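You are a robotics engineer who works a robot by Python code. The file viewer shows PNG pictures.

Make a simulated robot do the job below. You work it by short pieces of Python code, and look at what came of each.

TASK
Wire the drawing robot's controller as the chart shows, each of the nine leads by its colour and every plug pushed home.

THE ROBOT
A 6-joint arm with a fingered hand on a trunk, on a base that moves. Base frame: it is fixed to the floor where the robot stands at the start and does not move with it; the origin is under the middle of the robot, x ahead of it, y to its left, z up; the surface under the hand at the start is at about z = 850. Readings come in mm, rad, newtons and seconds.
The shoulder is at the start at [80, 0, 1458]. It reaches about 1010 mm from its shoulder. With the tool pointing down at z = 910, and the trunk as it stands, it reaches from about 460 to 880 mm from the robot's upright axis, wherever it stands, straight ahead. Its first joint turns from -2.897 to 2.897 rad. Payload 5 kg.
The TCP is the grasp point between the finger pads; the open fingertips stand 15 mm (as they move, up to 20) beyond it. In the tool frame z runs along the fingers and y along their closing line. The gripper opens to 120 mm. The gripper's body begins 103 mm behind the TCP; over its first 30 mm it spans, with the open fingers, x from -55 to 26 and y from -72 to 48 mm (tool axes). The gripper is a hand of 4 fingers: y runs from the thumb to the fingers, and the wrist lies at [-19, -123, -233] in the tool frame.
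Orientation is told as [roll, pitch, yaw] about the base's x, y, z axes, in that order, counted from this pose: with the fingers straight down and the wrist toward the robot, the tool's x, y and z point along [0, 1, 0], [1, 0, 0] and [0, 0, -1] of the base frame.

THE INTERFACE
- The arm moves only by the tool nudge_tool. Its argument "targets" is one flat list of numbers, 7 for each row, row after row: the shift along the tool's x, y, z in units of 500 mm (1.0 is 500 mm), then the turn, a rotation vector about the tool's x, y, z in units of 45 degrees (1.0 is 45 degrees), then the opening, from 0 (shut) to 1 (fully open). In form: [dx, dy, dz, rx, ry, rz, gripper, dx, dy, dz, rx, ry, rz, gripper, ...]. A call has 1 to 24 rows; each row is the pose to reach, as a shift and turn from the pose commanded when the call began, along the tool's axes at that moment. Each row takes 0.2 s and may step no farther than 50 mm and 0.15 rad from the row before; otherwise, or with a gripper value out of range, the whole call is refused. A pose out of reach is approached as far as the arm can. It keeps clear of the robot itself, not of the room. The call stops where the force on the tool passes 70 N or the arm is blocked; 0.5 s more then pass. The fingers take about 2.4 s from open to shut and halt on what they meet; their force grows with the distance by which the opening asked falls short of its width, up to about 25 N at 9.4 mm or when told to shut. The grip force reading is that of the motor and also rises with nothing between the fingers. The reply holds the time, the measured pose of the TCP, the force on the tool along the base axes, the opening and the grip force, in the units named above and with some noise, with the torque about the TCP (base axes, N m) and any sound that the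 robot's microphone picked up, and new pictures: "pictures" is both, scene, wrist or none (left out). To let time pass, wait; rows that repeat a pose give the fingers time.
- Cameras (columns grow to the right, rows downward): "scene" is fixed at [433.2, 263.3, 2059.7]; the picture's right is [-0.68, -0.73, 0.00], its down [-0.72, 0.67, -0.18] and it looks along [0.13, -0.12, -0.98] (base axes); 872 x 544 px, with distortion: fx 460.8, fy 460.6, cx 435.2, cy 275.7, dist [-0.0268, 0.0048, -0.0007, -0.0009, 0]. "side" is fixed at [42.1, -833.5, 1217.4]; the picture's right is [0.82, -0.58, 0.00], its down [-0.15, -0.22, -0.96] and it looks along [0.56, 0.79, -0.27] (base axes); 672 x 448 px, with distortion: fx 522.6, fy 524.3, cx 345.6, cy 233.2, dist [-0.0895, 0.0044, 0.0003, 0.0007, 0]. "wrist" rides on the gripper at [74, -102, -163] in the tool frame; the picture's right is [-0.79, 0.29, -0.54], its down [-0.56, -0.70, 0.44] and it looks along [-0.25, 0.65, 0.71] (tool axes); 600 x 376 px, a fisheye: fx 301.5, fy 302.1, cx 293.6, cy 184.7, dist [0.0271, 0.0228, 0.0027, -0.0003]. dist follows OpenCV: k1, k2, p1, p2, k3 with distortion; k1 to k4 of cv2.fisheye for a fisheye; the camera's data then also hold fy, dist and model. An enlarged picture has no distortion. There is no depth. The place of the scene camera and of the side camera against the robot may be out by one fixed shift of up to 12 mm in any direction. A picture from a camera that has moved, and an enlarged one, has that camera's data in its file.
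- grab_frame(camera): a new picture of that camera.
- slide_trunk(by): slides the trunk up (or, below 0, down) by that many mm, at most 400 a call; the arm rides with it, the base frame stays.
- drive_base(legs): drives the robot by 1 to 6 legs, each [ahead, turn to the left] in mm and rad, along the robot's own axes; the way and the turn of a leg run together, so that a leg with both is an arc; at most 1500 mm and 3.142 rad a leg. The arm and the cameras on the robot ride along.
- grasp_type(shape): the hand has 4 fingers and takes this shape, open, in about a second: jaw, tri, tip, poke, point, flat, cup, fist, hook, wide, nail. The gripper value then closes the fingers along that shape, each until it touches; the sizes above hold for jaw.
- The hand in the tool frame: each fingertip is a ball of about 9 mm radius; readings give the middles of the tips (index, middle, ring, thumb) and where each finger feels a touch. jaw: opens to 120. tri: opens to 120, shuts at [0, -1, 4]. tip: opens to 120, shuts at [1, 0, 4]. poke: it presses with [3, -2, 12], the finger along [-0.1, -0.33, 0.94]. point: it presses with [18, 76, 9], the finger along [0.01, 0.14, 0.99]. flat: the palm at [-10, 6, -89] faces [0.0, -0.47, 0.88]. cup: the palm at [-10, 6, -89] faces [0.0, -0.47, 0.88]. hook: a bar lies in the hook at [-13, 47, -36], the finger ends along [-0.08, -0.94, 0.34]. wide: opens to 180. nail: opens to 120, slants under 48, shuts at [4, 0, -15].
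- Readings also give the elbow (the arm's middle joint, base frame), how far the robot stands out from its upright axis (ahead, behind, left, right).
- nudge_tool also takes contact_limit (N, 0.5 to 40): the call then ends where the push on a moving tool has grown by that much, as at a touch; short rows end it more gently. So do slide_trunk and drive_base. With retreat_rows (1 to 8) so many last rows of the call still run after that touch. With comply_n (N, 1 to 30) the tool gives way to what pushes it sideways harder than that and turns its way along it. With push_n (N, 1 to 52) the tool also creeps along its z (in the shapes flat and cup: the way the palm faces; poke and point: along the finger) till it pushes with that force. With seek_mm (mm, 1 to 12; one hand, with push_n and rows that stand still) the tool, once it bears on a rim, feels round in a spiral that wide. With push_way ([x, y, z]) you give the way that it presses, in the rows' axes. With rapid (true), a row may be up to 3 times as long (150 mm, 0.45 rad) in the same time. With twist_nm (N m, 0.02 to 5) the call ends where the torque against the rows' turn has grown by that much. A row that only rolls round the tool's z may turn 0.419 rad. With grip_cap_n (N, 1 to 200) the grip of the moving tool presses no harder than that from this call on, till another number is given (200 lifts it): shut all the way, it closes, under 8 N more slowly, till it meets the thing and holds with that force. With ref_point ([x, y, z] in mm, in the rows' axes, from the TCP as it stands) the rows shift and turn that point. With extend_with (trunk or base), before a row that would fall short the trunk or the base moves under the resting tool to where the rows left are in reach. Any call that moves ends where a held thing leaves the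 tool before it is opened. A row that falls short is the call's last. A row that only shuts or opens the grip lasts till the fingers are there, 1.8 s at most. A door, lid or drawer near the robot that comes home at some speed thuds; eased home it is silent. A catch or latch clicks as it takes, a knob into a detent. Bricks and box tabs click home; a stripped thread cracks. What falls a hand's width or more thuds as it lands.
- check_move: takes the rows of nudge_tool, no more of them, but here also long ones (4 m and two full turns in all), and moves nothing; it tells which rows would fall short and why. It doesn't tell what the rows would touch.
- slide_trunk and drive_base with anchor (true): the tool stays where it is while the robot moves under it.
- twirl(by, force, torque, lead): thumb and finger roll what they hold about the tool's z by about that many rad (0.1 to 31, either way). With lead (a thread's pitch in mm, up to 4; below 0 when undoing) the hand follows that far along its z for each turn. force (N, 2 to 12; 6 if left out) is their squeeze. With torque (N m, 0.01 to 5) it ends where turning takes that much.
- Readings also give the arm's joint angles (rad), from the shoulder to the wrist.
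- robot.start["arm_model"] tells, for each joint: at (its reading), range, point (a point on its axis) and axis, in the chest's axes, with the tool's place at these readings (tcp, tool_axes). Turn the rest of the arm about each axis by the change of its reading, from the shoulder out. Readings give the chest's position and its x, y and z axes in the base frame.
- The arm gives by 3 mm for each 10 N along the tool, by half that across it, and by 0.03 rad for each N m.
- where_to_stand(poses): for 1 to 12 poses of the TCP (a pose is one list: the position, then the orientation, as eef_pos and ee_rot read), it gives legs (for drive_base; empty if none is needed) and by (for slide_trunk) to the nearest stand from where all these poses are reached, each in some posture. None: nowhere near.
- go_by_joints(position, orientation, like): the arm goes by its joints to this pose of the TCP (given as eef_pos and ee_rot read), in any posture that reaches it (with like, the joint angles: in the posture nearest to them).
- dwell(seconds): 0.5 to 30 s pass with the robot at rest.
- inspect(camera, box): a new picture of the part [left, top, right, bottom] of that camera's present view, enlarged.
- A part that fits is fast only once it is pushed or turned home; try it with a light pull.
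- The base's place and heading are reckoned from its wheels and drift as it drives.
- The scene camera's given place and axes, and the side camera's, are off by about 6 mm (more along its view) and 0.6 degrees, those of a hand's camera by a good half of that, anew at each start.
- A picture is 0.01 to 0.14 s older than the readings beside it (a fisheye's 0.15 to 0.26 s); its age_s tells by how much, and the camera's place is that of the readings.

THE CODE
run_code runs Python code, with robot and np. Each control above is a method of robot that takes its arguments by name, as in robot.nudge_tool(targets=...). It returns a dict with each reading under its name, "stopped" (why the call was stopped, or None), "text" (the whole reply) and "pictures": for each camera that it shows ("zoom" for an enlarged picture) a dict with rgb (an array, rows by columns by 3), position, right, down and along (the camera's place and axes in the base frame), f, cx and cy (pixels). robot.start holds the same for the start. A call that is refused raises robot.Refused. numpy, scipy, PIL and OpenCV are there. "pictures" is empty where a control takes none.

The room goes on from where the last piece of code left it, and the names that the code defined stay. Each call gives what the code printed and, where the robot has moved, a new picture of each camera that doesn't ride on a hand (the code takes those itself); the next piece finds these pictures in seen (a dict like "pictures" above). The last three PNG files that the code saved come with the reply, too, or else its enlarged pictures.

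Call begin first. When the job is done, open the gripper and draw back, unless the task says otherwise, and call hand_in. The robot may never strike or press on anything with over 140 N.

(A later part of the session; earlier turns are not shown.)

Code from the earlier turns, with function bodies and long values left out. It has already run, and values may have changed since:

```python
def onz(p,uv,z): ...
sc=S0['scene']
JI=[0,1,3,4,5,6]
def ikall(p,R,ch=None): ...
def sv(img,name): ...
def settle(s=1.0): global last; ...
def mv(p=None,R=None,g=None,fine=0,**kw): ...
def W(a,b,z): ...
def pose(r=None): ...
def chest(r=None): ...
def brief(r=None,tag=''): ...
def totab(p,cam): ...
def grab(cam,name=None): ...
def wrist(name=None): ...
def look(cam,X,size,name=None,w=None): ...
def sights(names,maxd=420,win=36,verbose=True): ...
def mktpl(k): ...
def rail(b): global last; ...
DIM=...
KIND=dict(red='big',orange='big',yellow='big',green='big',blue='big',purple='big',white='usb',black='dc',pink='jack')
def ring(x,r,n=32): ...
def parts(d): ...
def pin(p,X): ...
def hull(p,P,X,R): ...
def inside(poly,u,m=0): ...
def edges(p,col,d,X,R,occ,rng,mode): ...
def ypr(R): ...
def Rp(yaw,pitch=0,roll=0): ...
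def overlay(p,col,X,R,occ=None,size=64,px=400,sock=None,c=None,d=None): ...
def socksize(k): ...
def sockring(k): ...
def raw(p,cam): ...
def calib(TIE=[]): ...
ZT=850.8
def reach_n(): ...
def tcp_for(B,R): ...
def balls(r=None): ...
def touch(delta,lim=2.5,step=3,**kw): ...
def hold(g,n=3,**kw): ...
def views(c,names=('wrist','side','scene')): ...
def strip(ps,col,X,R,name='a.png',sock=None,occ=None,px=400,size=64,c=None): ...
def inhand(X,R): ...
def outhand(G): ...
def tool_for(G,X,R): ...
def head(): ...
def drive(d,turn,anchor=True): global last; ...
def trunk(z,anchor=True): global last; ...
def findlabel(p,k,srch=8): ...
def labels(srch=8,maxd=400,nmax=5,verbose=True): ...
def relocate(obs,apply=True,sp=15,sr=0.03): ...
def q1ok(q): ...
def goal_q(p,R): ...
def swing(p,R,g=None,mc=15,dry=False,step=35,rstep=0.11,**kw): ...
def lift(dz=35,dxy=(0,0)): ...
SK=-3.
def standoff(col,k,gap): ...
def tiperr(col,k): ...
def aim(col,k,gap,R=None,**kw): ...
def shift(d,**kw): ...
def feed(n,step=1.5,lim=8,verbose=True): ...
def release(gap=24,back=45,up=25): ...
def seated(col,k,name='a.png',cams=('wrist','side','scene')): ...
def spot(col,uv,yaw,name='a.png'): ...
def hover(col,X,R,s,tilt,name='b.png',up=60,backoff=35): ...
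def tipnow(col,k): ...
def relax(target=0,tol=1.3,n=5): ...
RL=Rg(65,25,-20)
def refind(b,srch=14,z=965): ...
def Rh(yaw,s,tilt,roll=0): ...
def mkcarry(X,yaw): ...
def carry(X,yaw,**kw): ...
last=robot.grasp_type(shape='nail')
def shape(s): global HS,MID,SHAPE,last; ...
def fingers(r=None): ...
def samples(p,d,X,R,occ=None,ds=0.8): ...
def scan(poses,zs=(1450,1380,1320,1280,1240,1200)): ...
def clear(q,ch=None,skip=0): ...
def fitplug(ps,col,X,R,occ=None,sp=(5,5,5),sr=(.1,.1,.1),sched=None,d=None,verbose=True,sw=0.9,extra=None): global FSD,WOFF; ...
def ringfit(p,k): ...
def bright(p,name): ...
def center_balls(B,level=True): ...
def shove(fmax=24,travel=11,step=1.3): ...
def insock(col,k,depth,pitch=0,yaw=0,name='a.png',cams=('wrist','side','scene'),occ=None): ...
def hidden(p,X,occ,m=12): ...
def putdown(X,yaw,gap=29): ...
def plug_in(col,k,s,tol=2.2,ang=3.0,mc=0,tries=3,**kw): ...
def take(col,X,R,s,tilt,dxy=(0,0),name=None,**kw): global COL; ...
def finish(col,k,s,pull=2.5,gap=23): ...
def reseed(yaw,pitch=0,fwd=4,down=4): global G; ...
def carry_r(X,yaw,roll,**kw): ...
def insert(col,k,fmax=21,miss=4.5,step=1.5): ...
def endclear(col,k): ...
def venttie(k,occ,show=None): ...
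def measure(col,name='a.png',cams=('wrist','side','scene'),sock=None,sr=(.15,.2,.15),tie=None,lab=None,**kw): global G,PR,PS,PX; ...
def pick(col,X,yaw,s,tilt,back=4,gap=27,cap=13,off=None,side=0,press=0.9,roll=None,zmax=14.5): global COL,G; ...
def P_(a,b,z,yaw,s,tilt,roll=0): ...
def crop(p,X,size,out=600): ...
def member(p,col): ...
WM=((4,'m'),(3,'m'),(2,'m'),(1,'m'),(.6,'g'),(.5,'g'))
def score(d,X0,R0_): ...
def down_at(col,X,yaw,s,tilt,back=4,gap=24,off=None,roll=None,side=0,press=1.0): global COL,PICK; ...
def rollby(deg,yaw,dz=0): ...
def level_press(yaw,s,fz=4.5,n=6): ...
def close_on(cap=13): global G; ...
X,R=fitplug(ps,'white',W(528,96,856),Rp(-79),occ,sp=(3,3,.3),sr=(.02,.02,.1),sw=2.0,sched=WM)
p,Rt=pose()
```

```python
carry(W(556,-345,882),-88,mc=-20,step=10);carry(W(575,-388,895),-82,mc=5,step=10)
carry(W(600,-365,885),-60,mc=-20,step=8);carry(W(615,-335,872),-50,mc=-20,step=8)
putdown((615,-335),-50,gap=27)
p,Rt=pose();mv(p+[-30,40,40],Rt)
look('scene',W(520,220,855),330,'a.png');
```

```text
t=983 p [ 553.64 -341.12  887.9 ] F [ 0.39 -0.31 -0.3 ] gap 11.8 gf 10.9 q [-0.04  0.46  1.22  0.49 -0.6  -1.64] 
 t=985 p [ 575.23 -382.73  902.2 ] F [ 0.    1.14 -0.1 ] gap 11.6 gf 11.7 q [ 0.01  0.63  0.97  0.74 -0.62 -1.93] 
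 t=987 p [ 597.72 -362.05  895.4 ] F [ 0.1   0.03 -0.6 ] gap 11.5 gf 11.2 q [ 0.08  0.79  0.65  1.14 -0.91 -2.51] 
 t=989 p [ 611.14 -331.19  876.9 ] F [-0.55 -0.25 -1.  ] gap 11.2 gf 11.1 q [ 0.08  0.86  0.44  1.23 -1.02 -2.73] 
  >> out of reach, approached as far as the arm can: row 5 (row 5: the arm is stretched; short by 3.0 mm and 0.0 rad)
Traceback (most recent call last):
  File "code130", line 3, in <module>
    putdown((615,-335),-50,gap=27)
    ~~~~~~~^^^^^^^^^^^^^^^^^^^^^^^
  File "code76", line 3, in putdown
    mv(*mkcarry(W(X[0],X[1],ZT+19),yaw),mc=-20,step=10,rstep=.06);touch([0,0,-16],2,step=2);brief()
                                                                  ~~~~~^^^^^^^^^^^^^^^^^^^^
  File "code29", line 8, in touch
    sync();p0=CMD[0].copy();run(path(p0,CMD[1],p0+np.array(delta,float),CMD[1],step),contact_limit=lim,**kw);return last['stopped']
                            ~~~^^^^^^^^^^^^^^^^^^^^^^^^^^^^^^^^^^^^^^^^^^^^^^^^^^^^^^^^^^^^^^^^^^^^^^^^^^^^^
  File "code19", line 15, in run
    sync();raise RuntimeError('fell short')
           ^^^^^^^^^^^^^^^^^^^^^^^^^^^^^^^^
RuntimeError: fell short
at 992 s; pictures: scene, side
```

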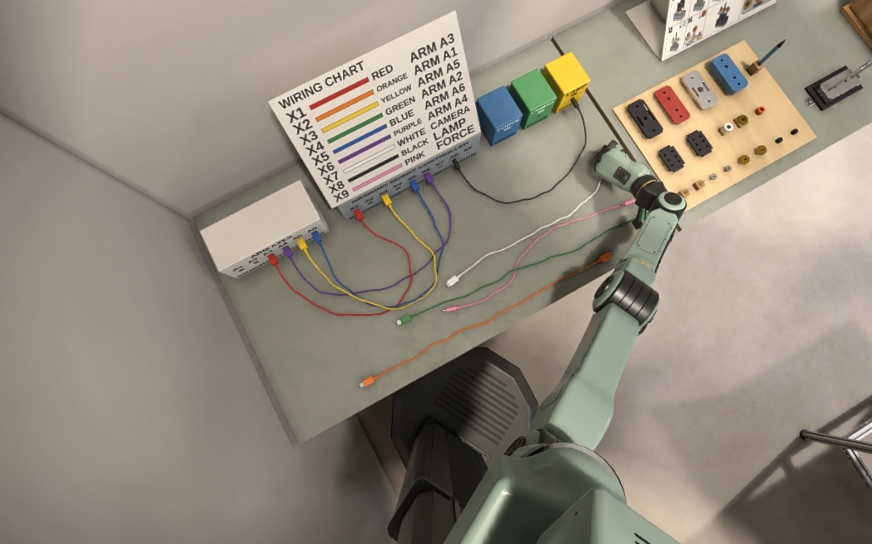

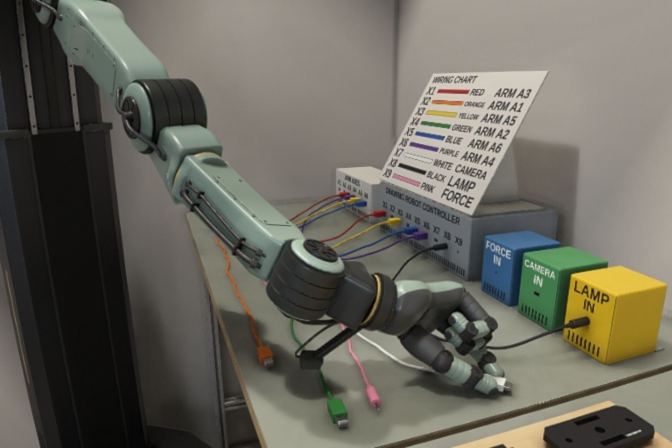

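```python
brief()
carry(W(590,-335,874),-70,mc=-20,step=8,force=True)
putdown((590,-335),-70,gap=27)
p,Rt=pose();mv(p+[-30,40,40],Rt)
look('scene',W(520,220,855),330,'a.png');
```

```text
t=991 p [ 611.47 -332.03  868.3 ] F [ 1.17 -0.1  -0.1 ] gap 11.2 gf 11.5 q [ 0.08  0.94  0.25  1.3  -0.98 -2.86] 
 t=993 p [ 586.67 -331.89  881.5 ] F [-0.53  0.06 -1.2 ] gap 10.0 gf 10.9 q [ 0.02  0.56  1.02  0.93 -0.79 -2.18] 
  >> stopped in row 8: the force on the tool changed by as much as was asked; the commanded pose now lies on the row's line, as far along as the tool got
 t=997 p [ 588.4  -333.29  863.6 ] F [0.04 0.22 1.  ] gap 10.2 gf 15.0 q [ 0.02  0.57  0.95  0.98 -0.74 -2.24] STOP: stopped in row 8: the force on the tool changed by as much as was asked; the commanded pose now lies on the row's line, as far along as the tool got
at 1002 s; pictures: scene, side, a.png
```

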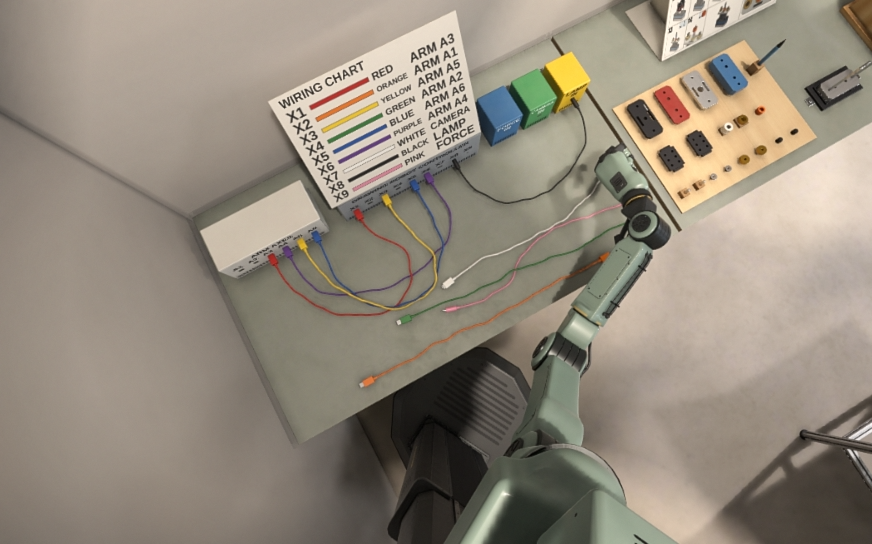

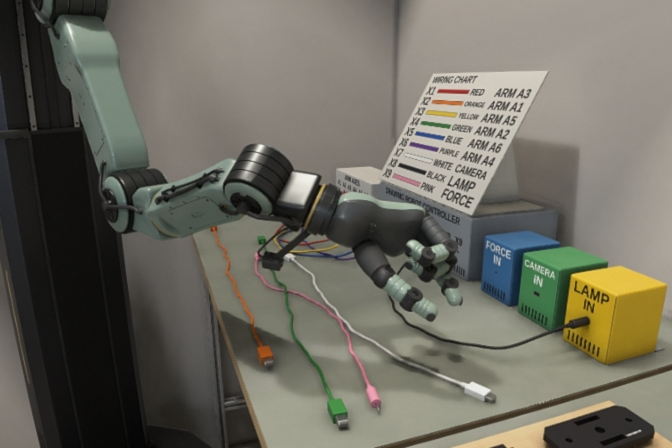

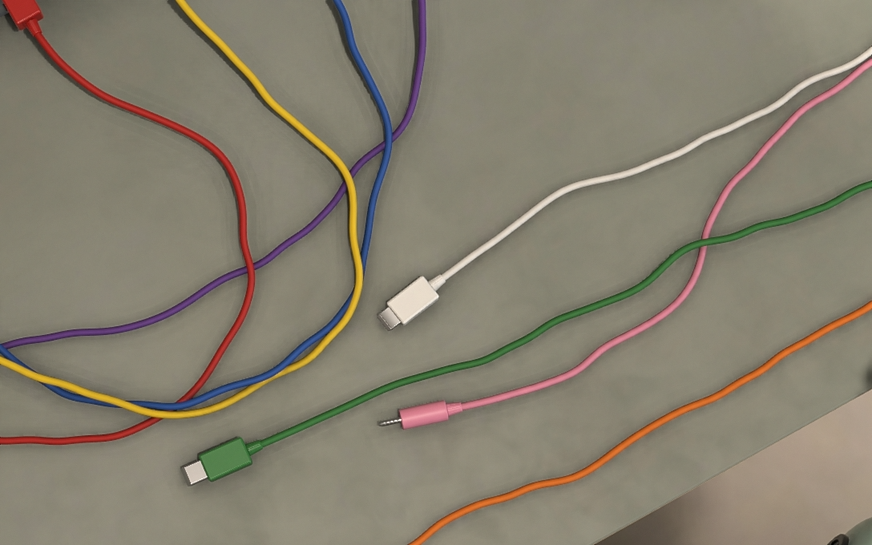

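```python
def spotw(uv,yaw,name='a.png',col='white'):
    d=DIM[KIND[col]];X=onz(totab(sc,'scene'),uv,ZT+d['H']/2);p=look('scene',X,130)
    X,R=fitplug([p],col,X,Rp(yaw),sp=(8,8,.05),sr=(.01,.01,.4),sched=((8,'m'),(6,'m'))+WM)
    if name: sv(np.hstack([overlay(p,col,X,R),overlay(p,col,X,R,size=130)]),name)
    return X,R
X,R=spotw((448,284),100)
yw=ypr(R)[0]
scan([P_(X[0],X[1],861,yw,-1,55,1),P_(X[0],X[1],861,yw,1,34,0),P_(570,150,875,70,-1,55,1),P_(620,120,875,40,-1,55,1),P_(620,120,875,40,1,34,1)],zs=(1450,1380,1320))
```

```text
fit white [511.22 240.54 856.  ] ypr [99.18 -0.03 -0.15] n [117] mad 0.06 sd [0.06 0.11 0.05] [0.5 0.6 0.4] woff [0. 0. 0.] 
1450 none [-0.38 -0.05  1.74  0.84 -1.56 -0.55](14.9, 'table', 8) none none [-0.52 -0.06  1.81  0.25 -0.95  0.52](28.7, 'table', 8)
1380 none [-0.38 -0.03  1.93  0.85 -1.7  -0.4 ](14.9, 'table', 8) none none [-0.52 -0.04  1.99  0.22 -1.15  0.57](28.7, 'table', 8)
1320 none [-0.38  0.02  2.06  0.87 -1.81 -0.26](14.9, 'table', 8) none none [-0.52  0.02  2.12  0.21 -1.33  0.61](28.7, 'table', 8)
at 1002 s; pictures: a.png
```

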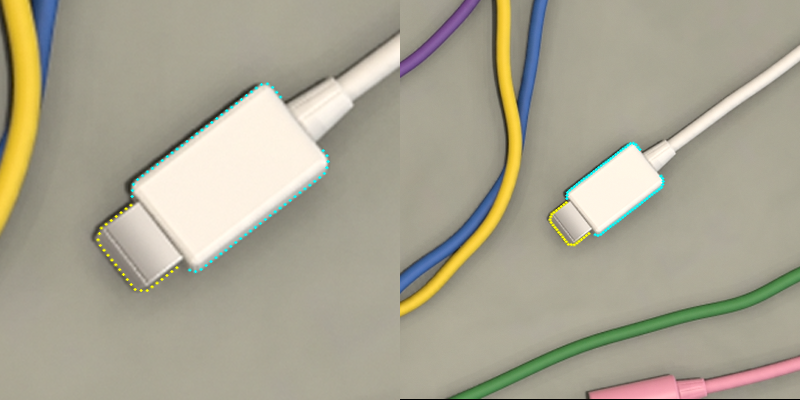

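```python
from scipy.ndimage import map_coordinates
def leadline(col,bs,a0,span=35,p=None):
    p=p or look('scene',W(a0,np.mean(bs),ZT),max(140,np.ptp(bs)+60));m=member(p,col);o=[]
    for b in bs:
        A=np.arange(a0-span,a0+span,.25);u=pin(p,np.c_[A,np.full_like(A,b),np.full_like(A,ZT+2.3)]);v=map_coordinates(m,[u[:,1],u[:,0]],order=1)
        o.append((b,round(float((A*v).sum()/max(v.sum(),1e-6)),1),round(float(v.sum()*.25),1)))
    print(col,o);return o
leadline('green',[140,160,180,200,220,240],475);leadline('pink',[140,160,180,200,220,240],440)
Rt=Rh(ypr(R)[0]+SK,1,38);swing(tcp_for(X-Rp(99)[:,0]*35+[0,0,60],Rt),Rt,29/120);settle(.8);brief()
ps=views(X);occ=fingers();X,R=fitplug(ps,'white',X,R,occ,sp=(2,2,.5),sr=(.03,.03,.1),sw=2.0,sched=WM);strip(ps,'white',X,R,'b.png',occ=occ)
```

```text
green [(140, 454.9, 4.0), (160, 457.9, 4.0), (180, 458.9, 3.9), (200, 458.4, 3.9), (220, 459.1, 3.9), (240, 464.3, 4.1)]
pink [(140, 430.8, 4.3), (160, 429.6, 4.5), (180, 426.9, 4.3), (200, 429.8, 4.4), (220, 434.2, 4.5), (240, 439.3, 4.6)]
swing 19 ((51.5, 'table', 1), 1, 0) to q [-0.3   0.09  1.93  0.94 -1.85 -0.3 ]
 t=1007 p [514.8  205.46 921.4 ] F [ 0.38 -0.41  0.27] gap 27.5 gf 0.1 q [-0.3   0.09  1.94  0.94 -1.85 -0.29] 
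fit white [511.33 240.53 855.92] ypr [98.85 -0.61  0.05] n [88, 64, 117] mad 0.06 sd [0.06 0.12 0.11] [0.8 0.5 0.3] woff [-0.05 -0.26 -0.5 ]
at 1007 s; pictures: scene, side, b.png
```

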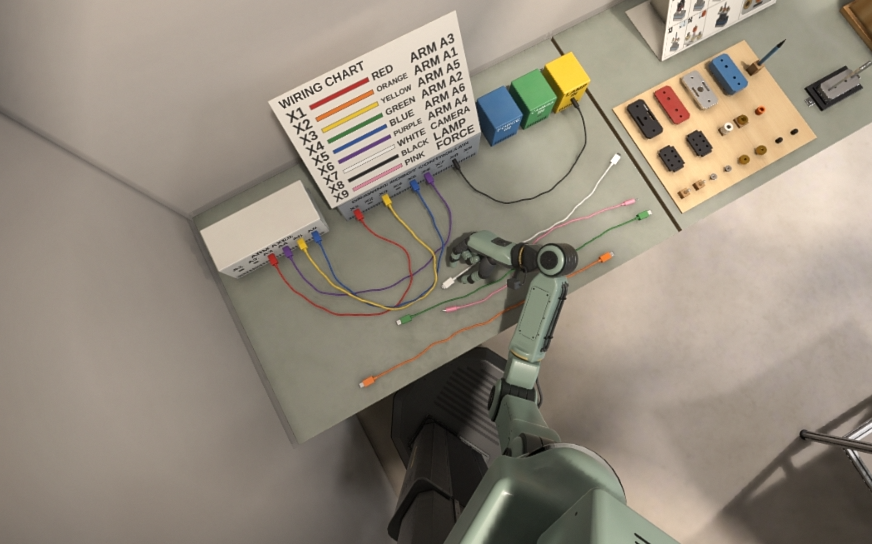

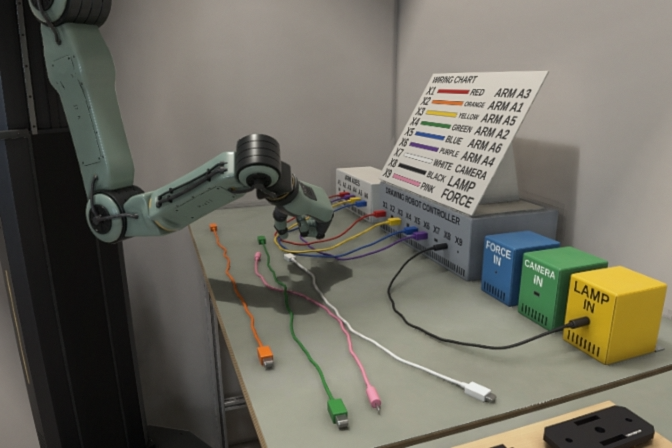

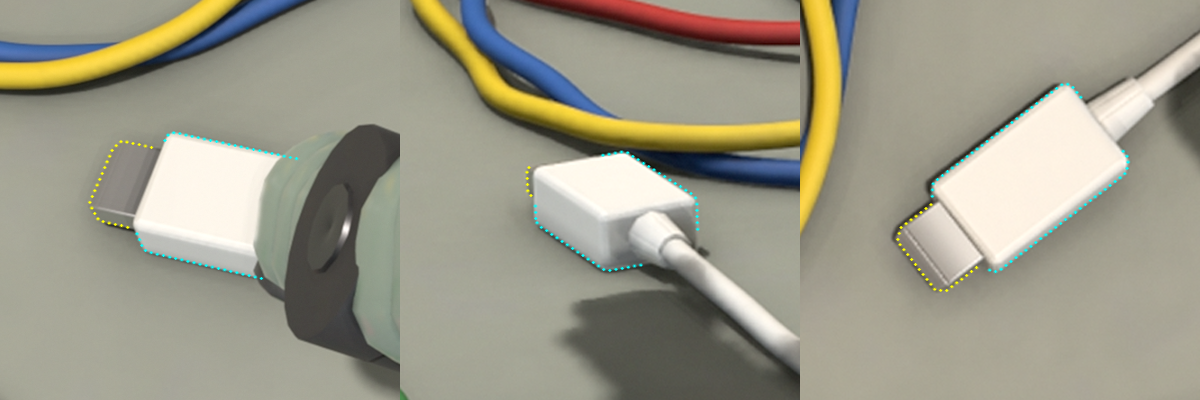

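```python
yw=ypr(R)[0]
down_at('white',X,yw,1,39,back=3.5,gap=24,roll=-1)
level_press(yw,1,fz=5)
close_on(10);measure('white',sched=WM[1:],name='a.png')
p,Rt=pose();mv(p+[0,0,10],Rt,step=3,mc=-20);settle(1.0);brief();print(last.get('touch'))
measure('white',sched=WM,name='b.png');
```

```text
>> stopped in row 5: the force on the tool changed by as much as was asked; the commanded pose now lies on the row's line, as far along as the tool got
down [533.03 240.03 864.46] [491.36 233.86 862.8 ] want [511.81 236.81] [-0.17  0.18  1.14] [None, None, None, [-7.7, -23.2, 15.0]]
  roll 1.5 [534.14 239.92 863.66] [492.44 233.74 862.98] [0.25 0.07 1.61] [None, None, None, [-8.6, -24.3, 14.5]]
  roll 1.5 [533.79 240.09 861.97] [492.1  233.83 862.68] [ 0.7  -0.49  3.71] [[-6.1, 22.5, 14.6], None, None, [-8.3, -23.6, 14.4]]
  roll 0 [531.4  238.89 861.26] [490.49 233.43 863.28] [ 0.05 -0.06  2.48] [[-4.8, 20.5, 14.4], None, None, None]
  roll -1.5 [533.38 239.26 861.21] [490.38 233.4  863.51] [-1.64 -0.78  8.  ] [[-6.1, 22.2, 13.5], None, None, [-6.7, -24.5, 13.6]]
shut [526.06 237.76 860.81] [496.44 234.62 862.15] gap 8.1 10.4 [-0.66 -1.58  6.76] [[1.2, 7.2, 7.5], None, None, [-1.4, -12.7, 9.1]]
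fit white [510.95 240.79 855.84] ypr [97.62 -0.56  0.21] n [76, 36, 78] mad 0.08 sd [0.09 0.11 0.13] [1.2 0.6 0.4] woff [-0.68 -0.9   0.05] 
  moved in hand [ 0.56  0.24 -0.08] [ 0.21  0.56 -1.23]  pinch at [-4.65  0.34  5.59]
 t=1021 p [512.66 232.95 872.2 ] F [-0.5  -0.14  1.76] gap 3.6 gf 4.8 q [-0.34  0.01  1.89  0.91 -1.74 -0.35] 
[[0.2, 0.0, 6.7], None, None, [-4.1, -8.5, 10.3]]
fit white [508.9  240.73 858.61] ypr [102.21  -2.73  11.43] n [49, 27, 47] mad 0.09 sd [0.19 0.15 0.23] [1.4 1.  0.8] woff [ 0.05  0.16 -0.25] 
  moved in hand [-0.64  1.22 -5.04] [11.15  2.62  4.36]  pinch at [-4.97  2.58 11.76]
at 1021 s; pictures: scene, side, a.png, b.png
```

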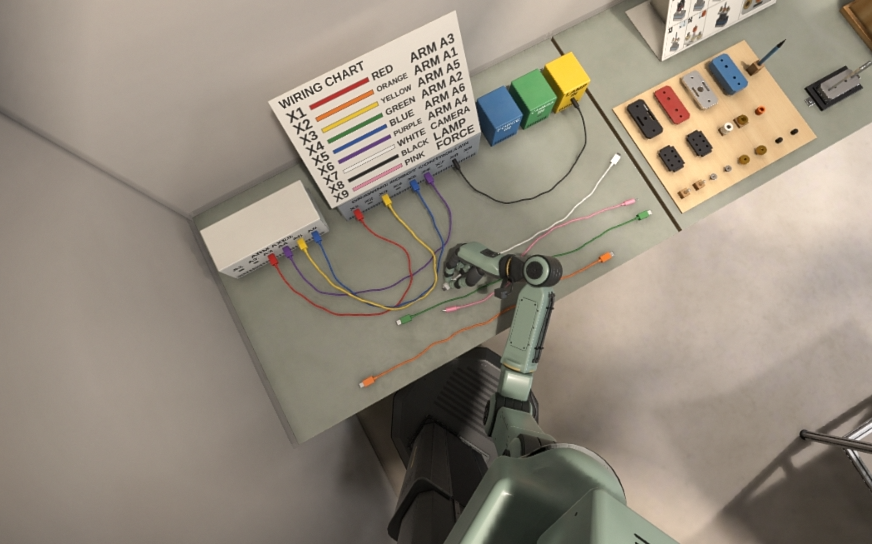

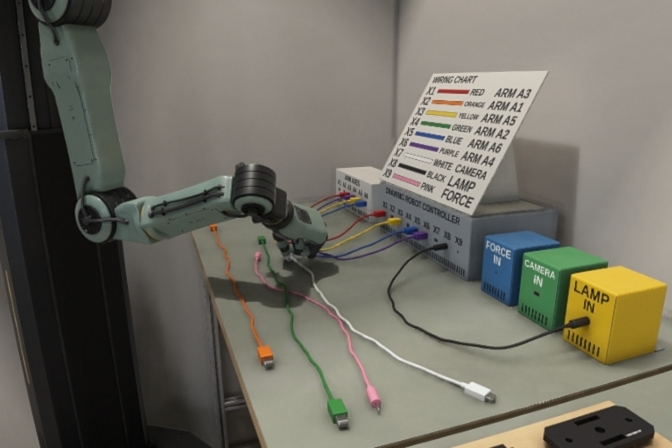

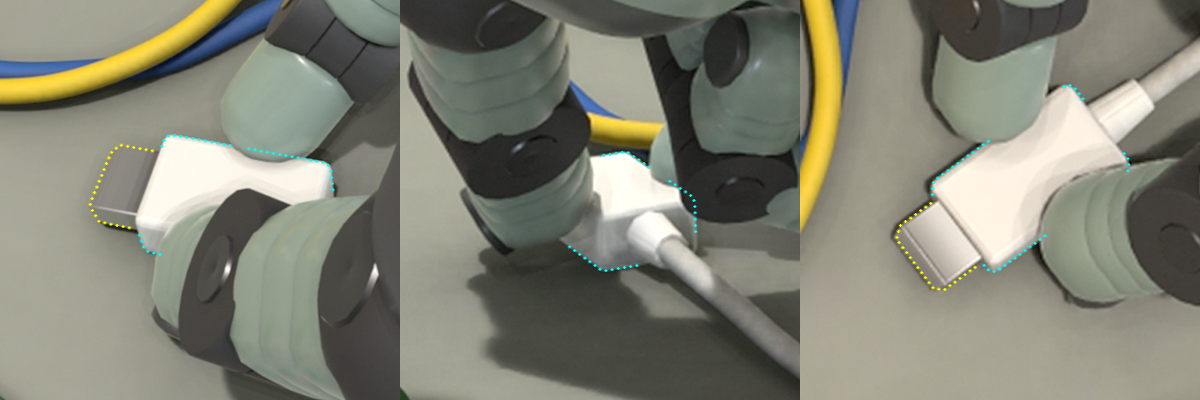

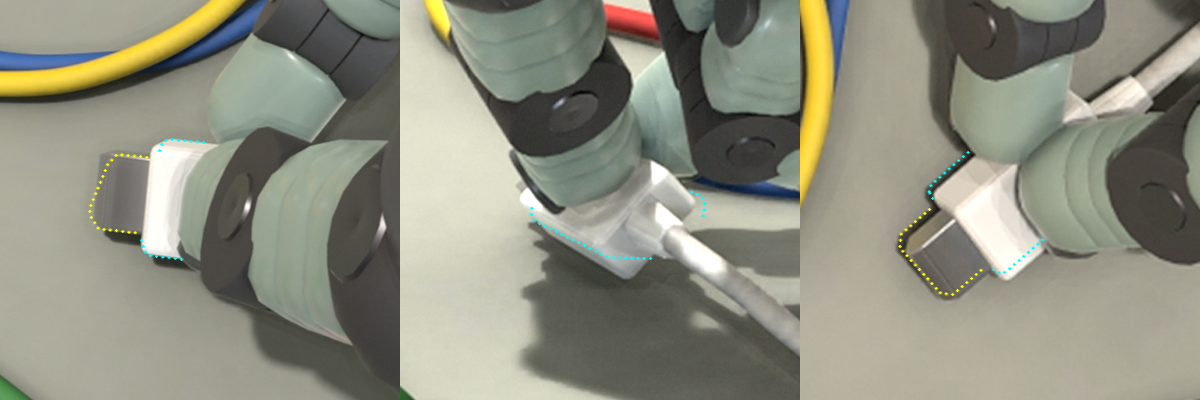

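```python
hold(26/120,1);hold(26/120,1);p,Rt=pose();mv(p+[0,-20,40],Rt,step=6,mc=-20);settle(.6)
ps=views(X);occ=fingers();X,R=fitplug(ps,'white',X,R,occ,sp=(4,4,.5),sr=(.03,.03,.2),sw=1.0,sched=((6,'m'),)+WM);strip(ps,'white',X,R,'b.png',occ=occ)
```

```text
fit white [507.73 241.5  855.84] ypr [99.46 -0.66 -0.08] n [72, 64, 117] mad 0.07 sd [0.06 0.11 0.11] [0.8 0.5 0.3] woff [ 0.35 -0.14 -0.31]
at 1026 s; pictures: scene, side, b.png
```

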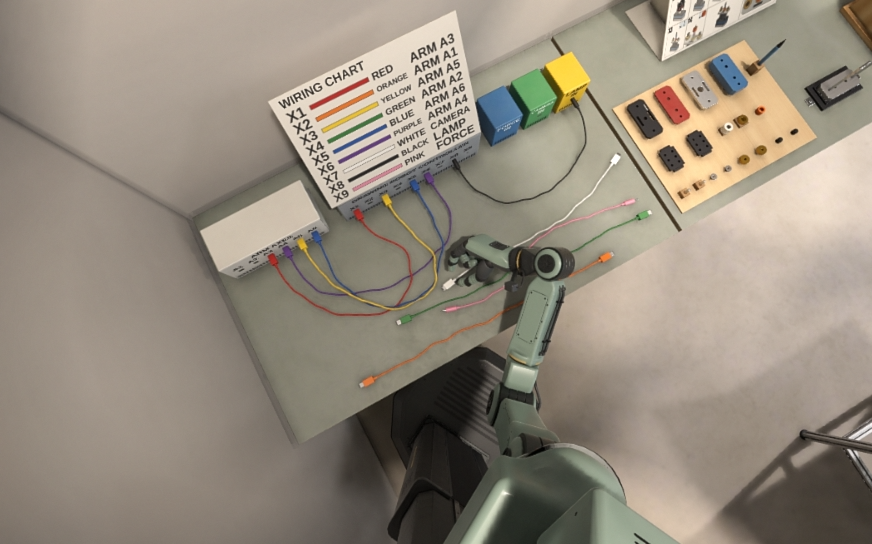

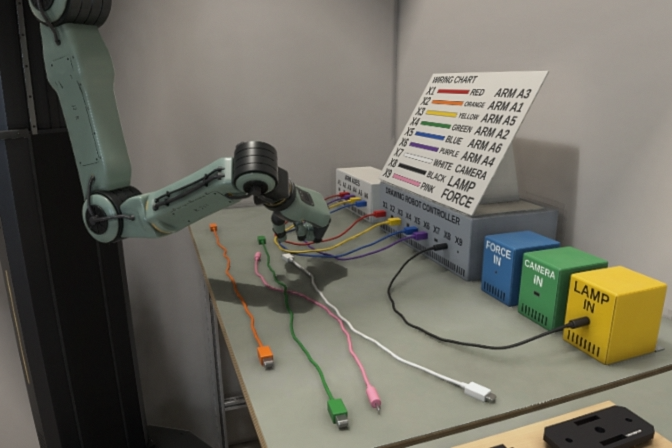

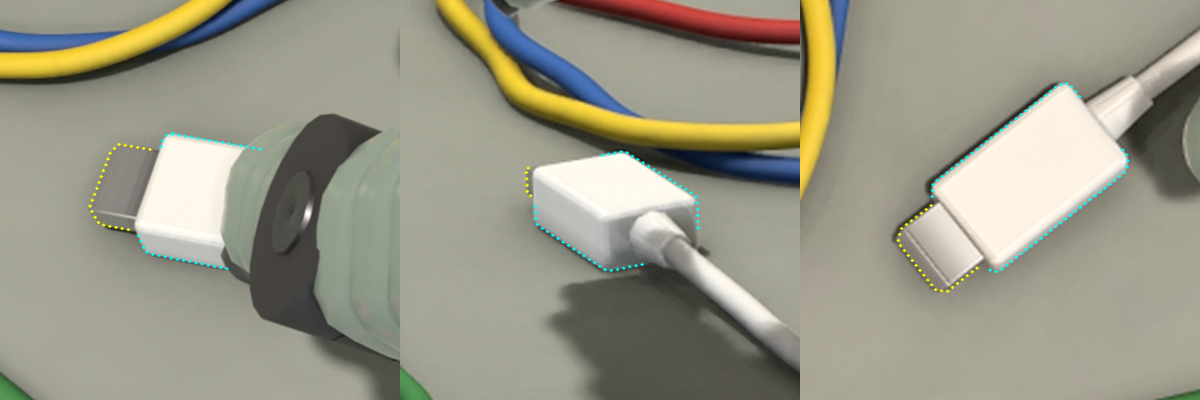

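```python
cp,cR=chest();print(cp,head())
def chest_at(a,b,hd,z=1380):
    Rz=Rp(hd-head());return np.array([a,b,z],float),Rz@cR
def reach(ch,p,Rt):
    S=[q for q in ikall(p,Rt,ch) if q[5]<0 and q1ok(q)]
    return S[0] if S else None
for nm,ch in (('left',chest_at(90,383,-62)),('b0 h-90',chest_at(90,0,-90)),('b0 h-62',chest_at(90,0,-62)),('b-150 h-62',chest_at(90,-150,-62)),('b-250 h-62',chest_at(90,-250,-62))):
    for (a,b) in ((508,241),(600,130),(680,110)):
        o=[]
        for yw in (10,25,40,55,70,85,99):
            q=reach(ch,*P_(a,b,861,yw,-1,54,1));o.append('--' if q is None else '%d:(%.1f %.1f %.1f)'%(yw,q[0],q[5],q[6]))
        print(nm,(a,b),*o)
for z in (0,450,750): print(z,onz(totab(sc,'scene'),(803,433),z))
```

```text
[  90.81  381.61 1378.4 ] -61.672894992240494
left (508, 241) 10:(-0.3 -1.8 -2.5) 25:(-0.3 -2.0 -2.6) -- -- -- -- --
left (600, 130) 10:(-0.3 -1.8 -2.6) 25:(-0.3 -2.0 -2.8) -- -- -- -- --
left (680, 110) 10:(-0.4 -1.7 -2.6) 25:(-0.4 -1.8 -2.8) -- -- -- -- --
b0 h-90 (508, 241) -- 25:(-2.0 -1.0 -2.0) 40:(-1.9 -1.3 -2.3) 55:(-1.8 -1.5 -2.4) 70:(-1.8 -1.8 -2.6) 85:(-1.8 -2.0 -2.8) --
b0 h-90 (600, 130) 10:(-1.8 -1.0 -2.0) 25:(-1.6 -1.3 -2.3) 40:(-1.6 -1.5 -2.5) 55:(-1.6 -1.7 -2.6) 70:(-1.6 -1.9 -2.8) -- --
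b0 h-90 (680, 110) 10:(-1.7 -1.0 -2.1) 25:(-1.6 -1.3 -2.3) 40:(-1.5 -1.5 -2.5) 55:(-1.5 -1.7 -2.8) -- -- --
b0 h-62 (508, 241) 10:(-1.7 -0.7 -1.5) 25:(-1.5 -1.0 -2.0) 40:(-1.4 -1.3 -2.3) 55:(-1.3 -1.5 -2.4) 70:(-1.3 -1.8 -2.6) 85:(-1.3 -2.0 -2.7) --
b0 h-62 (600, 130) 10:(-1.3 -1.0 -2.0) 25:(-1.1 -1.3 -2.3) 40:(-1.1 -1.5 -2.4) 55:(-1.0 -1.8 -2.6) 70:(-1.1 -2.0 -2.8) -- --
b0 h-62 (680, 110) 10:(-1.2 -1.0 -2.1) 25:(-1.1 -1.3 -2.3) 40:(-1.0 -1.5 -2.5) 55:(-1.0 -1.8 -2.7) 70:(-1.0 -1.9 -2.9) 85:(-1.1 -2.0 3.0) --
b-150 h-62 (508, 241) -- 25:(-1.9 -0.8 -1.6) 40:(-1.8 -1.0 -2.0) 55:(-1.7 -1.2 -2.3) 70:(-1.6 -1.5 -2.5) 85:(-1.6 -1.7 -2.7) 99:(-1.6 -1.9 -2.9)
b-150 h-62 (600, 130) 10:(-1.7 -0.8 -1.6) 25:(-1.5 -1.0 -2.0) 40:(-1.4 -1.2 -2.3) 55:(-1.4 -1.5 -2.5) 70:(-1.3 -1.7 -2.7) 85:(-1.3 -1.9 -2.9) --
b-150 h-62 (680, 110) 10:(-1.5 -0.8 -1.8) 25:(-1.4 -1.0 -2.1) 40:(-1.3 -1.3 -2.4) 55:(-1.3 -1.5 -2.6) 70:(-1.3 -1.7 -2.8) -- --
b-250 h-62 (508, 241) -- -- 40:(-1.9 -0.8 -1.9) 55:(-1.8 -1.1 -2.2) 70:(-1.8 -1.3 -2.5) 85:(-1.7 -1.5 -2.7) --
b-250 h-62 (600, 130) 10:(-1.9 -0.7 -1.3) 25:(-1.7 -0.8 -1.8) 40:(-1.6 -1.1 -2.2) 55:(-1.5 -1.3 -2.4) 70:(-1.5 -1.5 -2.6) 85:(-1.5 -1.7 -2.9) --
b-250 h-62 (680, 110) 10:(-1.7 -0.7 -1.5) 25:(-1.6 -0.9 -2.0) 40:(-1.5 -1.1 -2.3) 55:(-1.5 -1.3 -2.6) 70:(-1.4 -1.5 -2.9) -- --
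0 [-697.72 -874.68    0.  ]
450 [-468.29 -604.95  450.  ]
750 [-315.33 -425.14  750.  ]
at 1026 s; pictures: none, as the robot has not moved
```

```python
T=[('Rpick',P_(588,-330,861,-70,-1,54,1)),('mid',P_(660,-230,920,-30,-1,54,1)),('CAM',P_(772,-199,905,0,-1,54,1)),('L99',P_(508,238,861,99,-1,54,1)),('L90',P_(508,238,861,90,-1,54,1)),('X7',P_(772,112,905,0,-1,54,1))]
for nm,ch in (('b0 h-90',chest_at(90,0,-90)),('b-100 h-90',chest_at(90,-100,-90)),('b-150 h-62',chest_at(90,-150,-62)),('b-150 h-62 z1450',chest_at(90,-150,-62,1450)),('b-200 h-62 z1420',chest_at(90,-200,-62,1420))):
    print(nm)
    for k,(p,Rt) in T:
        q=reach(ch,p,Rt);print('   ',k,'--' if q is None else (q[JI],clear(q,ch,4)))
print(last['stands out'])
```

```text
b0 h-90
    Rpick (array([-1.23, -0.08,  1.89, -0.24, -0.74, -0.88]), (21.3, 'table', 5))
    mid (array([-1.15,  0.05,  1.93,  0.61, -1.06, -1.78]), (80.3, 'table', 5))
    CAM (array([-1.13,  0.44,  1.34,  1.  , -1.3 , -2.33]), (22.0, 'small', 8))
    L99 --
    L90 --
    X7 (array([-1.72,  0.32,  1.52,  0.63, -0.92, -1.83]), (17.9, 'chart', 8))
b-100 h-90
    Rpick (array([-1.53, -0.13,  1.94, -0.57, -0.85, -0.52]), (21.3, 'table', 5))
    mid (array([-1.41, -0.02,  2.01,  0.37, -0.95, -1.53]), (80.3, 'table', 5))
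    CAM (array([-1.31,  0.35,  1.48,  0.91, -1.19, -2.18]), (22.0, 'small', 8))
    L99 --
    L90 (array([-1.98,  0.54,  1.05,  1.08, -1.84, -2.84]), (21.3, 'table', 5))
    X7 (array([-1.91,  0.38,  1.43,  0.46, -0.8 , -1.65]), (17.9, 'chart', 8))
b-150 h-62
    Rpick (array([-1.17, -0.22,  2.02, -0.69, -0.92, -0.37]), (21.3, 'table', 5))
    mid (array([-1.03, -0.12,  2.11,  0.26, -0.92, -1.41]), (80.3, 'table', 5))
    CAM (array([-0.88,  0.23,  1.64,  0.86, -1.18, -2.09]), (22.0, 'small', 8))
    L99 (array([-1.59,  0.6 ,  0.94,  1.06, -1.86, -2.91]), (21.3, 'table', 5))
    L90 (array([-1.58,  0.49,  1.13,  1.09, -1.77, -2.77]), (21.3, 'table', 5))
    X7 (array([-1.52,  0.33,  1.5 ,  0.33, -0.78, -1.51]), (17.9, 'chart', 8))
b-150 h-62 z1450
    Rpick (array([-1.17, -0.22,  1.82, -0.82, -0.77, -0.18]), (21.3, 'table', 5))
    mid (array([-1.03, -0.16,  1.94,  0.31, -0.72, -1.49]), (80.3, 'table', 5))
    CAM (array([-0.88,  0.22,  1.46,  0.94, -1.05, -2.27]), (22.0, 'small', 8))
    L99 --
    L90 (array([-1.58,  0.53,  0.84,  1.06, -1.66, -2.98]), (21.3, 'table', 5))
    X7 (array([-1.52,  0.32,  1.31,  0.42, -0.6 , -1.62]), (17.9, 'chart', 8))
b-200 h-62 z1420
    Rpick (array([-1.34, -0.2 ,  1.89, -0.87, -0.96, -0.13]), (21.3, 'table', 5))
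    mid (array([-1.19, -0.15,  2.01,  0.09, -0.78, -1.24]), (80.3, 'table', 5))
    CAM (array([-0.99,  0.2 ,  1.57,  0.84, -1.03, -2.11]), (22.0, 'small', 8))
    L99 --
    L90 (array([-1.66,  0.6 ,  0.82,  1.08, -1.61, -2.91]), (21.3, 'table', 5))
    X7 (array([-1.61,  0.38,  1.3 ,  0.27, -0.62, -1.45]), (17.9, 'chart', 8))
[512.0, 296.0, 338.0, 338.0]
at 1026 s; pictures: none, as the robot has not moved
```

```python
p,Rt=pose();mv(p+[0,0,70],Rt)
swing(W(600,300,1010),RL,29/120);drive(0,-90.5-head());rail(0);refind(0);brief()
```

```text
swing 8 ((115.6, 'table', 20), 1, 0) to q [-0.93 -0.16  2.43  0.1  -1.19  0.38]
base [  90.66  381.78 1378.4 ] head -90.1 tcp [ 601.91  303.66 1007.4 ] 
rail [  89.13  -10.69 1379.2 ] head -90.1 
swing 3 ((90.9, 'table', 0), 1, 0) to q [-1.77 -0.07  2.19 -0.24 -1.06  0.71]
reloc [ 3.52 11.85  1.62] deg 0.25 rms 0.01
reloc [-0.01 -0.    1.62] deg 0.01 rms 0.01
base [  93.21   -3.58 1379.4 ] head -89.8
 t=1038 p [620.44  11.63 966.7 ] F [-0.25  0.08  0.02] gap 27.2 gf 0.0 q [-1.78 -0.07  2.2  -0.25 -1.07  0.72]
at 1038 s; pictures: scene, side, 1821_zoom.png, 1822_zoom.png, 1823_zoom.png
```

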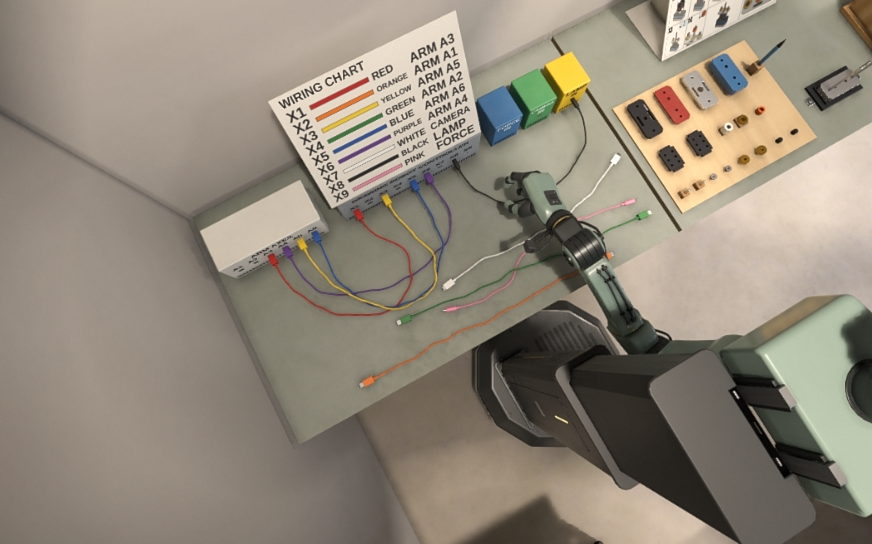

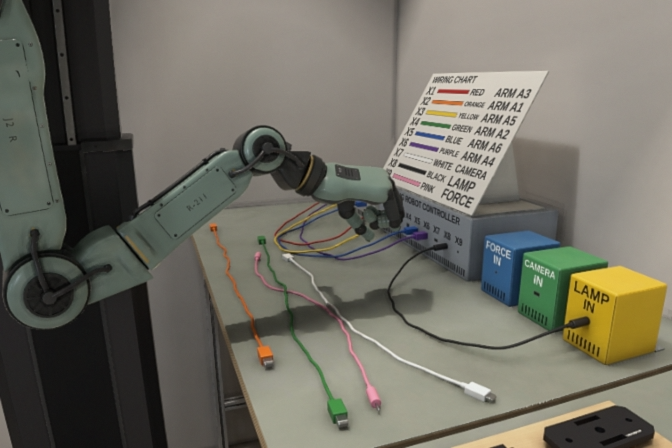

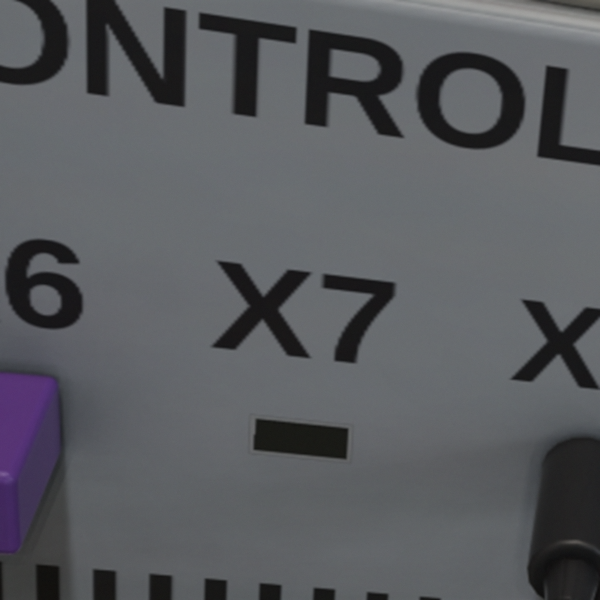

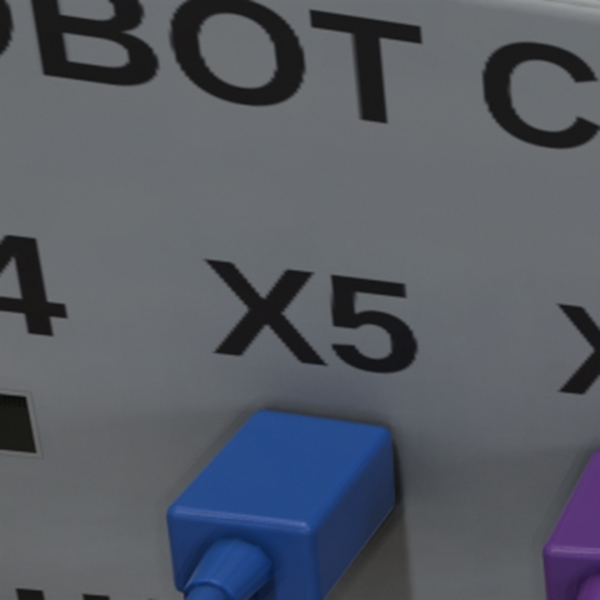

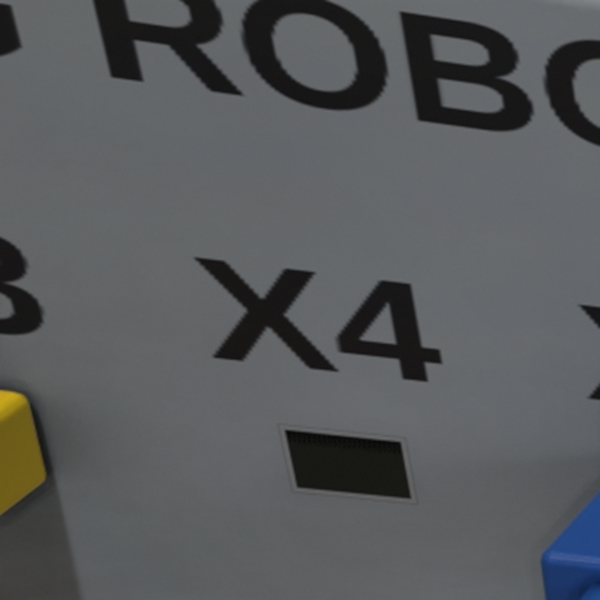

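```python
COL='white'
X,R=spotw((614,160),-68)
def hoverw(X,R,s,tilt,up=50,backoff=30,name='b.png'):
    yaw=ypr(R)[0];Rt=Rh(yaw+SK,s,tilt);swing(tcp_for(X-Rp(yaw)[:,0]*backoff+[0,0,up],Rt),Rt,29/120);settle(.8);brief()
    ps=views(X);occ=fingers();X,R=fitplug(ps,'white',X,R,occ,sp=(2,2,.5),sr=(.03,.03,.1),sw=2.0,sched=WM);strip(ps,'white',X,R,name,occ=occ);return X,R
X,R=hoverw(X,R,-1,52)
```

```text
fit white [ 591.86 -336.14  856.  ] ypr [-65.34  -0.24   0.04] n [117] mad 0.04 sd [0.08 0.13 0.05] [0.5 0.5 0.3] woff [0. 0. 0.] 
swing 15 ((43.1, 'table', 1), 1, 0) to q [-1.23 -0.1   2.07 -0.1  -0.92 -1.02]
 t=1043 p [ 582.23 -305.45  910.9 ] F [-0.2  -0.4  -0.01] gap 27.2 gf 0.1 q [-1.23 -0.09  2.07 -0.1  -0.92 -1.03] 
fit white [ 592.04 -335.88  855.91] ypr [-64.58  -0.96  -3.13] n [67, 113, 0] mad 0.06 sd [0.42 0.54 0.42] [0.6 0.3 0.4] woff [-0.08 -1.28 -1.26]
at 1043 s; pictures: scene, side, a.png, b.png
```

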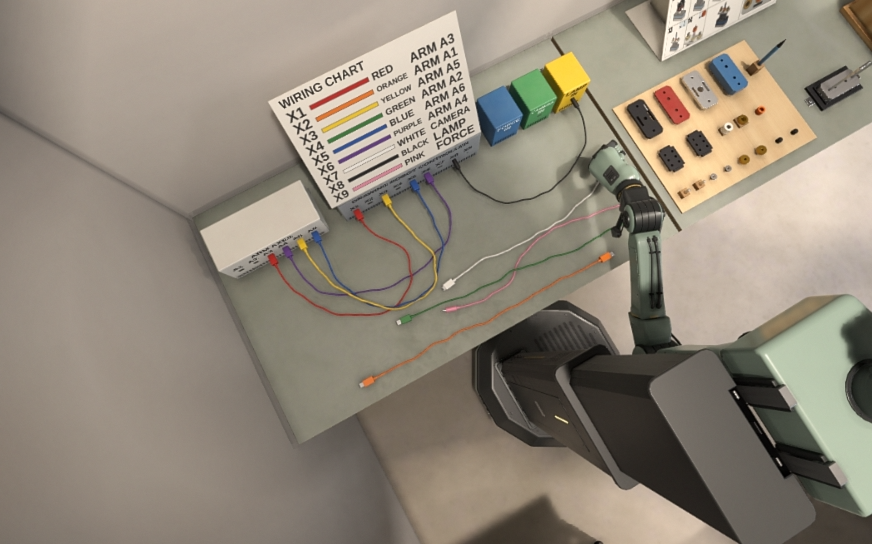

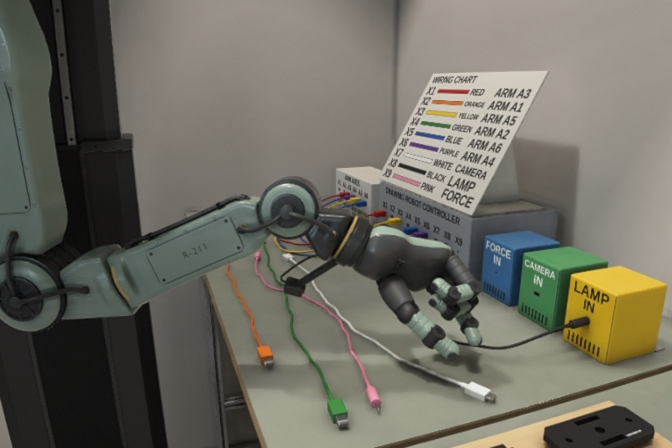

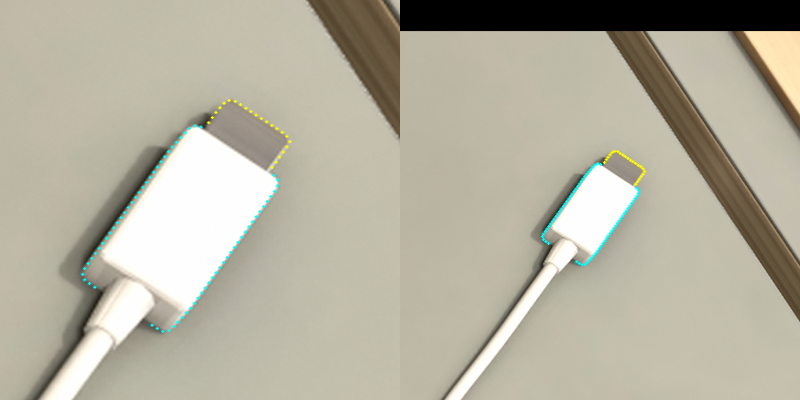

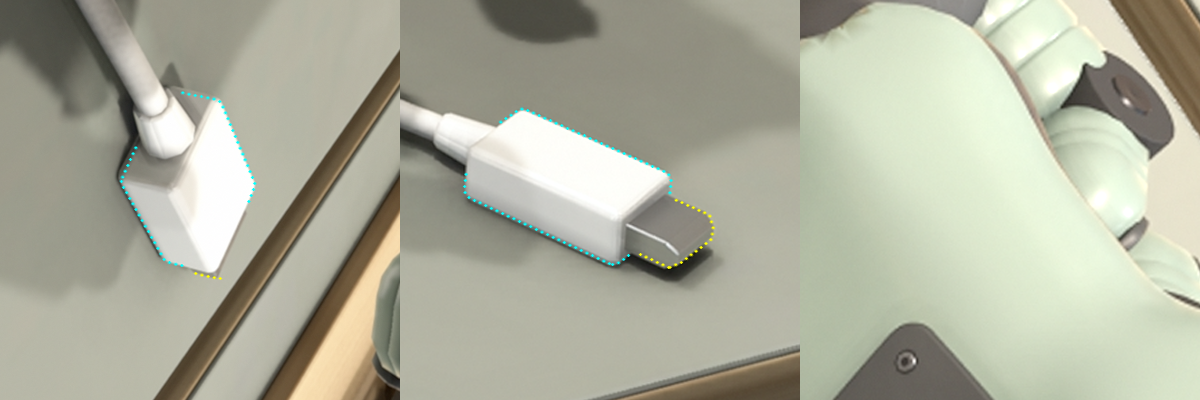

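```python
yw=-65.2
down_at('white',X,yw,-1,55,back=6,gap=24,off=[0,-0.5,0],roll=1.5)
level_press(yw,-1,fz=5.5)
close_on(12);measure('white',sched=WM[1:],name='a.png',cams=('wrist','side'))
p,Rt=pose();mv(p+[0,0,11],Rt,step=3,mc=-20);settle(1.0);brief();print(last.get('touch'))
measure('white',sched=WM,name='b.png',cams=('wrist','side'));
```

```text
>> stopped in row 7: the force on the tool changed by as much as was asked; the commanded pose now lies on the row's line, as far along as the tool got
down [ 608.36 -325.13  858.69] [ 568.89 -340.31  861.31] want [ 589.52 -330.93] [0.6  0.37 3.11] [[4.4, 23.2, 16.0], None, None, [3.7, -26.0, 14.8]]
  roll 0 [ 608.47 -325.13  858.31] [ 568.98 -340.26  860.89] [ 0.29 -0.21  4.2 ] [[4.6, 22.8, 16.6], None, None, [3.2, -26.2, 14.7]]
  roll 0 [ 604.7  -324.73  858.46] [ 574.7  -336.96  860.69] [ 0.56 -0.2   4.56] [[2.9, 13.0, 9.0], None, None, [0.8, -9.2, 5.5]]
shut [ 603.57 -325.06  858.95] [ 576.43 -336.33  860.64] gap 19.0 11.9 [0.24 0.71 5.54] [[3.7, 10.8, 7.0], None, None, [0.8, -9.0, 4.1]]
fit white [ 593.1  -335.59  856.26] ypr [-65.01  -0.58  -5.19] n [36, 91] mad 0.08 sd [0.54 0.68 0.54] [0.6 0.4 1. ] woff [0.24 0.06 0.17] 
  moved in hand [-0.27  1.3   0.35] [-5.19  0.57  0.21]  pinch at [-5.78 -1.06  3.4 ]
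 t=1055 p [ 589.08 -330.01  871.4 ] F [-0.3   0.04 -0.02] gap 19.3 gf 5.5 q [-1.18 -0.11  1.93 -0.06 -0.7  -1.08] 
[[2.4, 9.0, 4.1], None, None, [1.4, -7.6, 2.9]]
fit white [ 591.63 -336.38  864.37] ypr [-67.01   0.57  -2.63] n [39, 81] mad 0.04 sd [0.54 0.68 0.53] [0.6 0.4 0.9] woff [-0.16 -0.15 -0.31] 
  moved in hand [-1.08 -0.9  -1.14] [ 2.83 -1.32 -1.87]  pinch at [-5.43  0.29  4.55]
at 1055 s; pictures: scene, side, a.png, b.png
```

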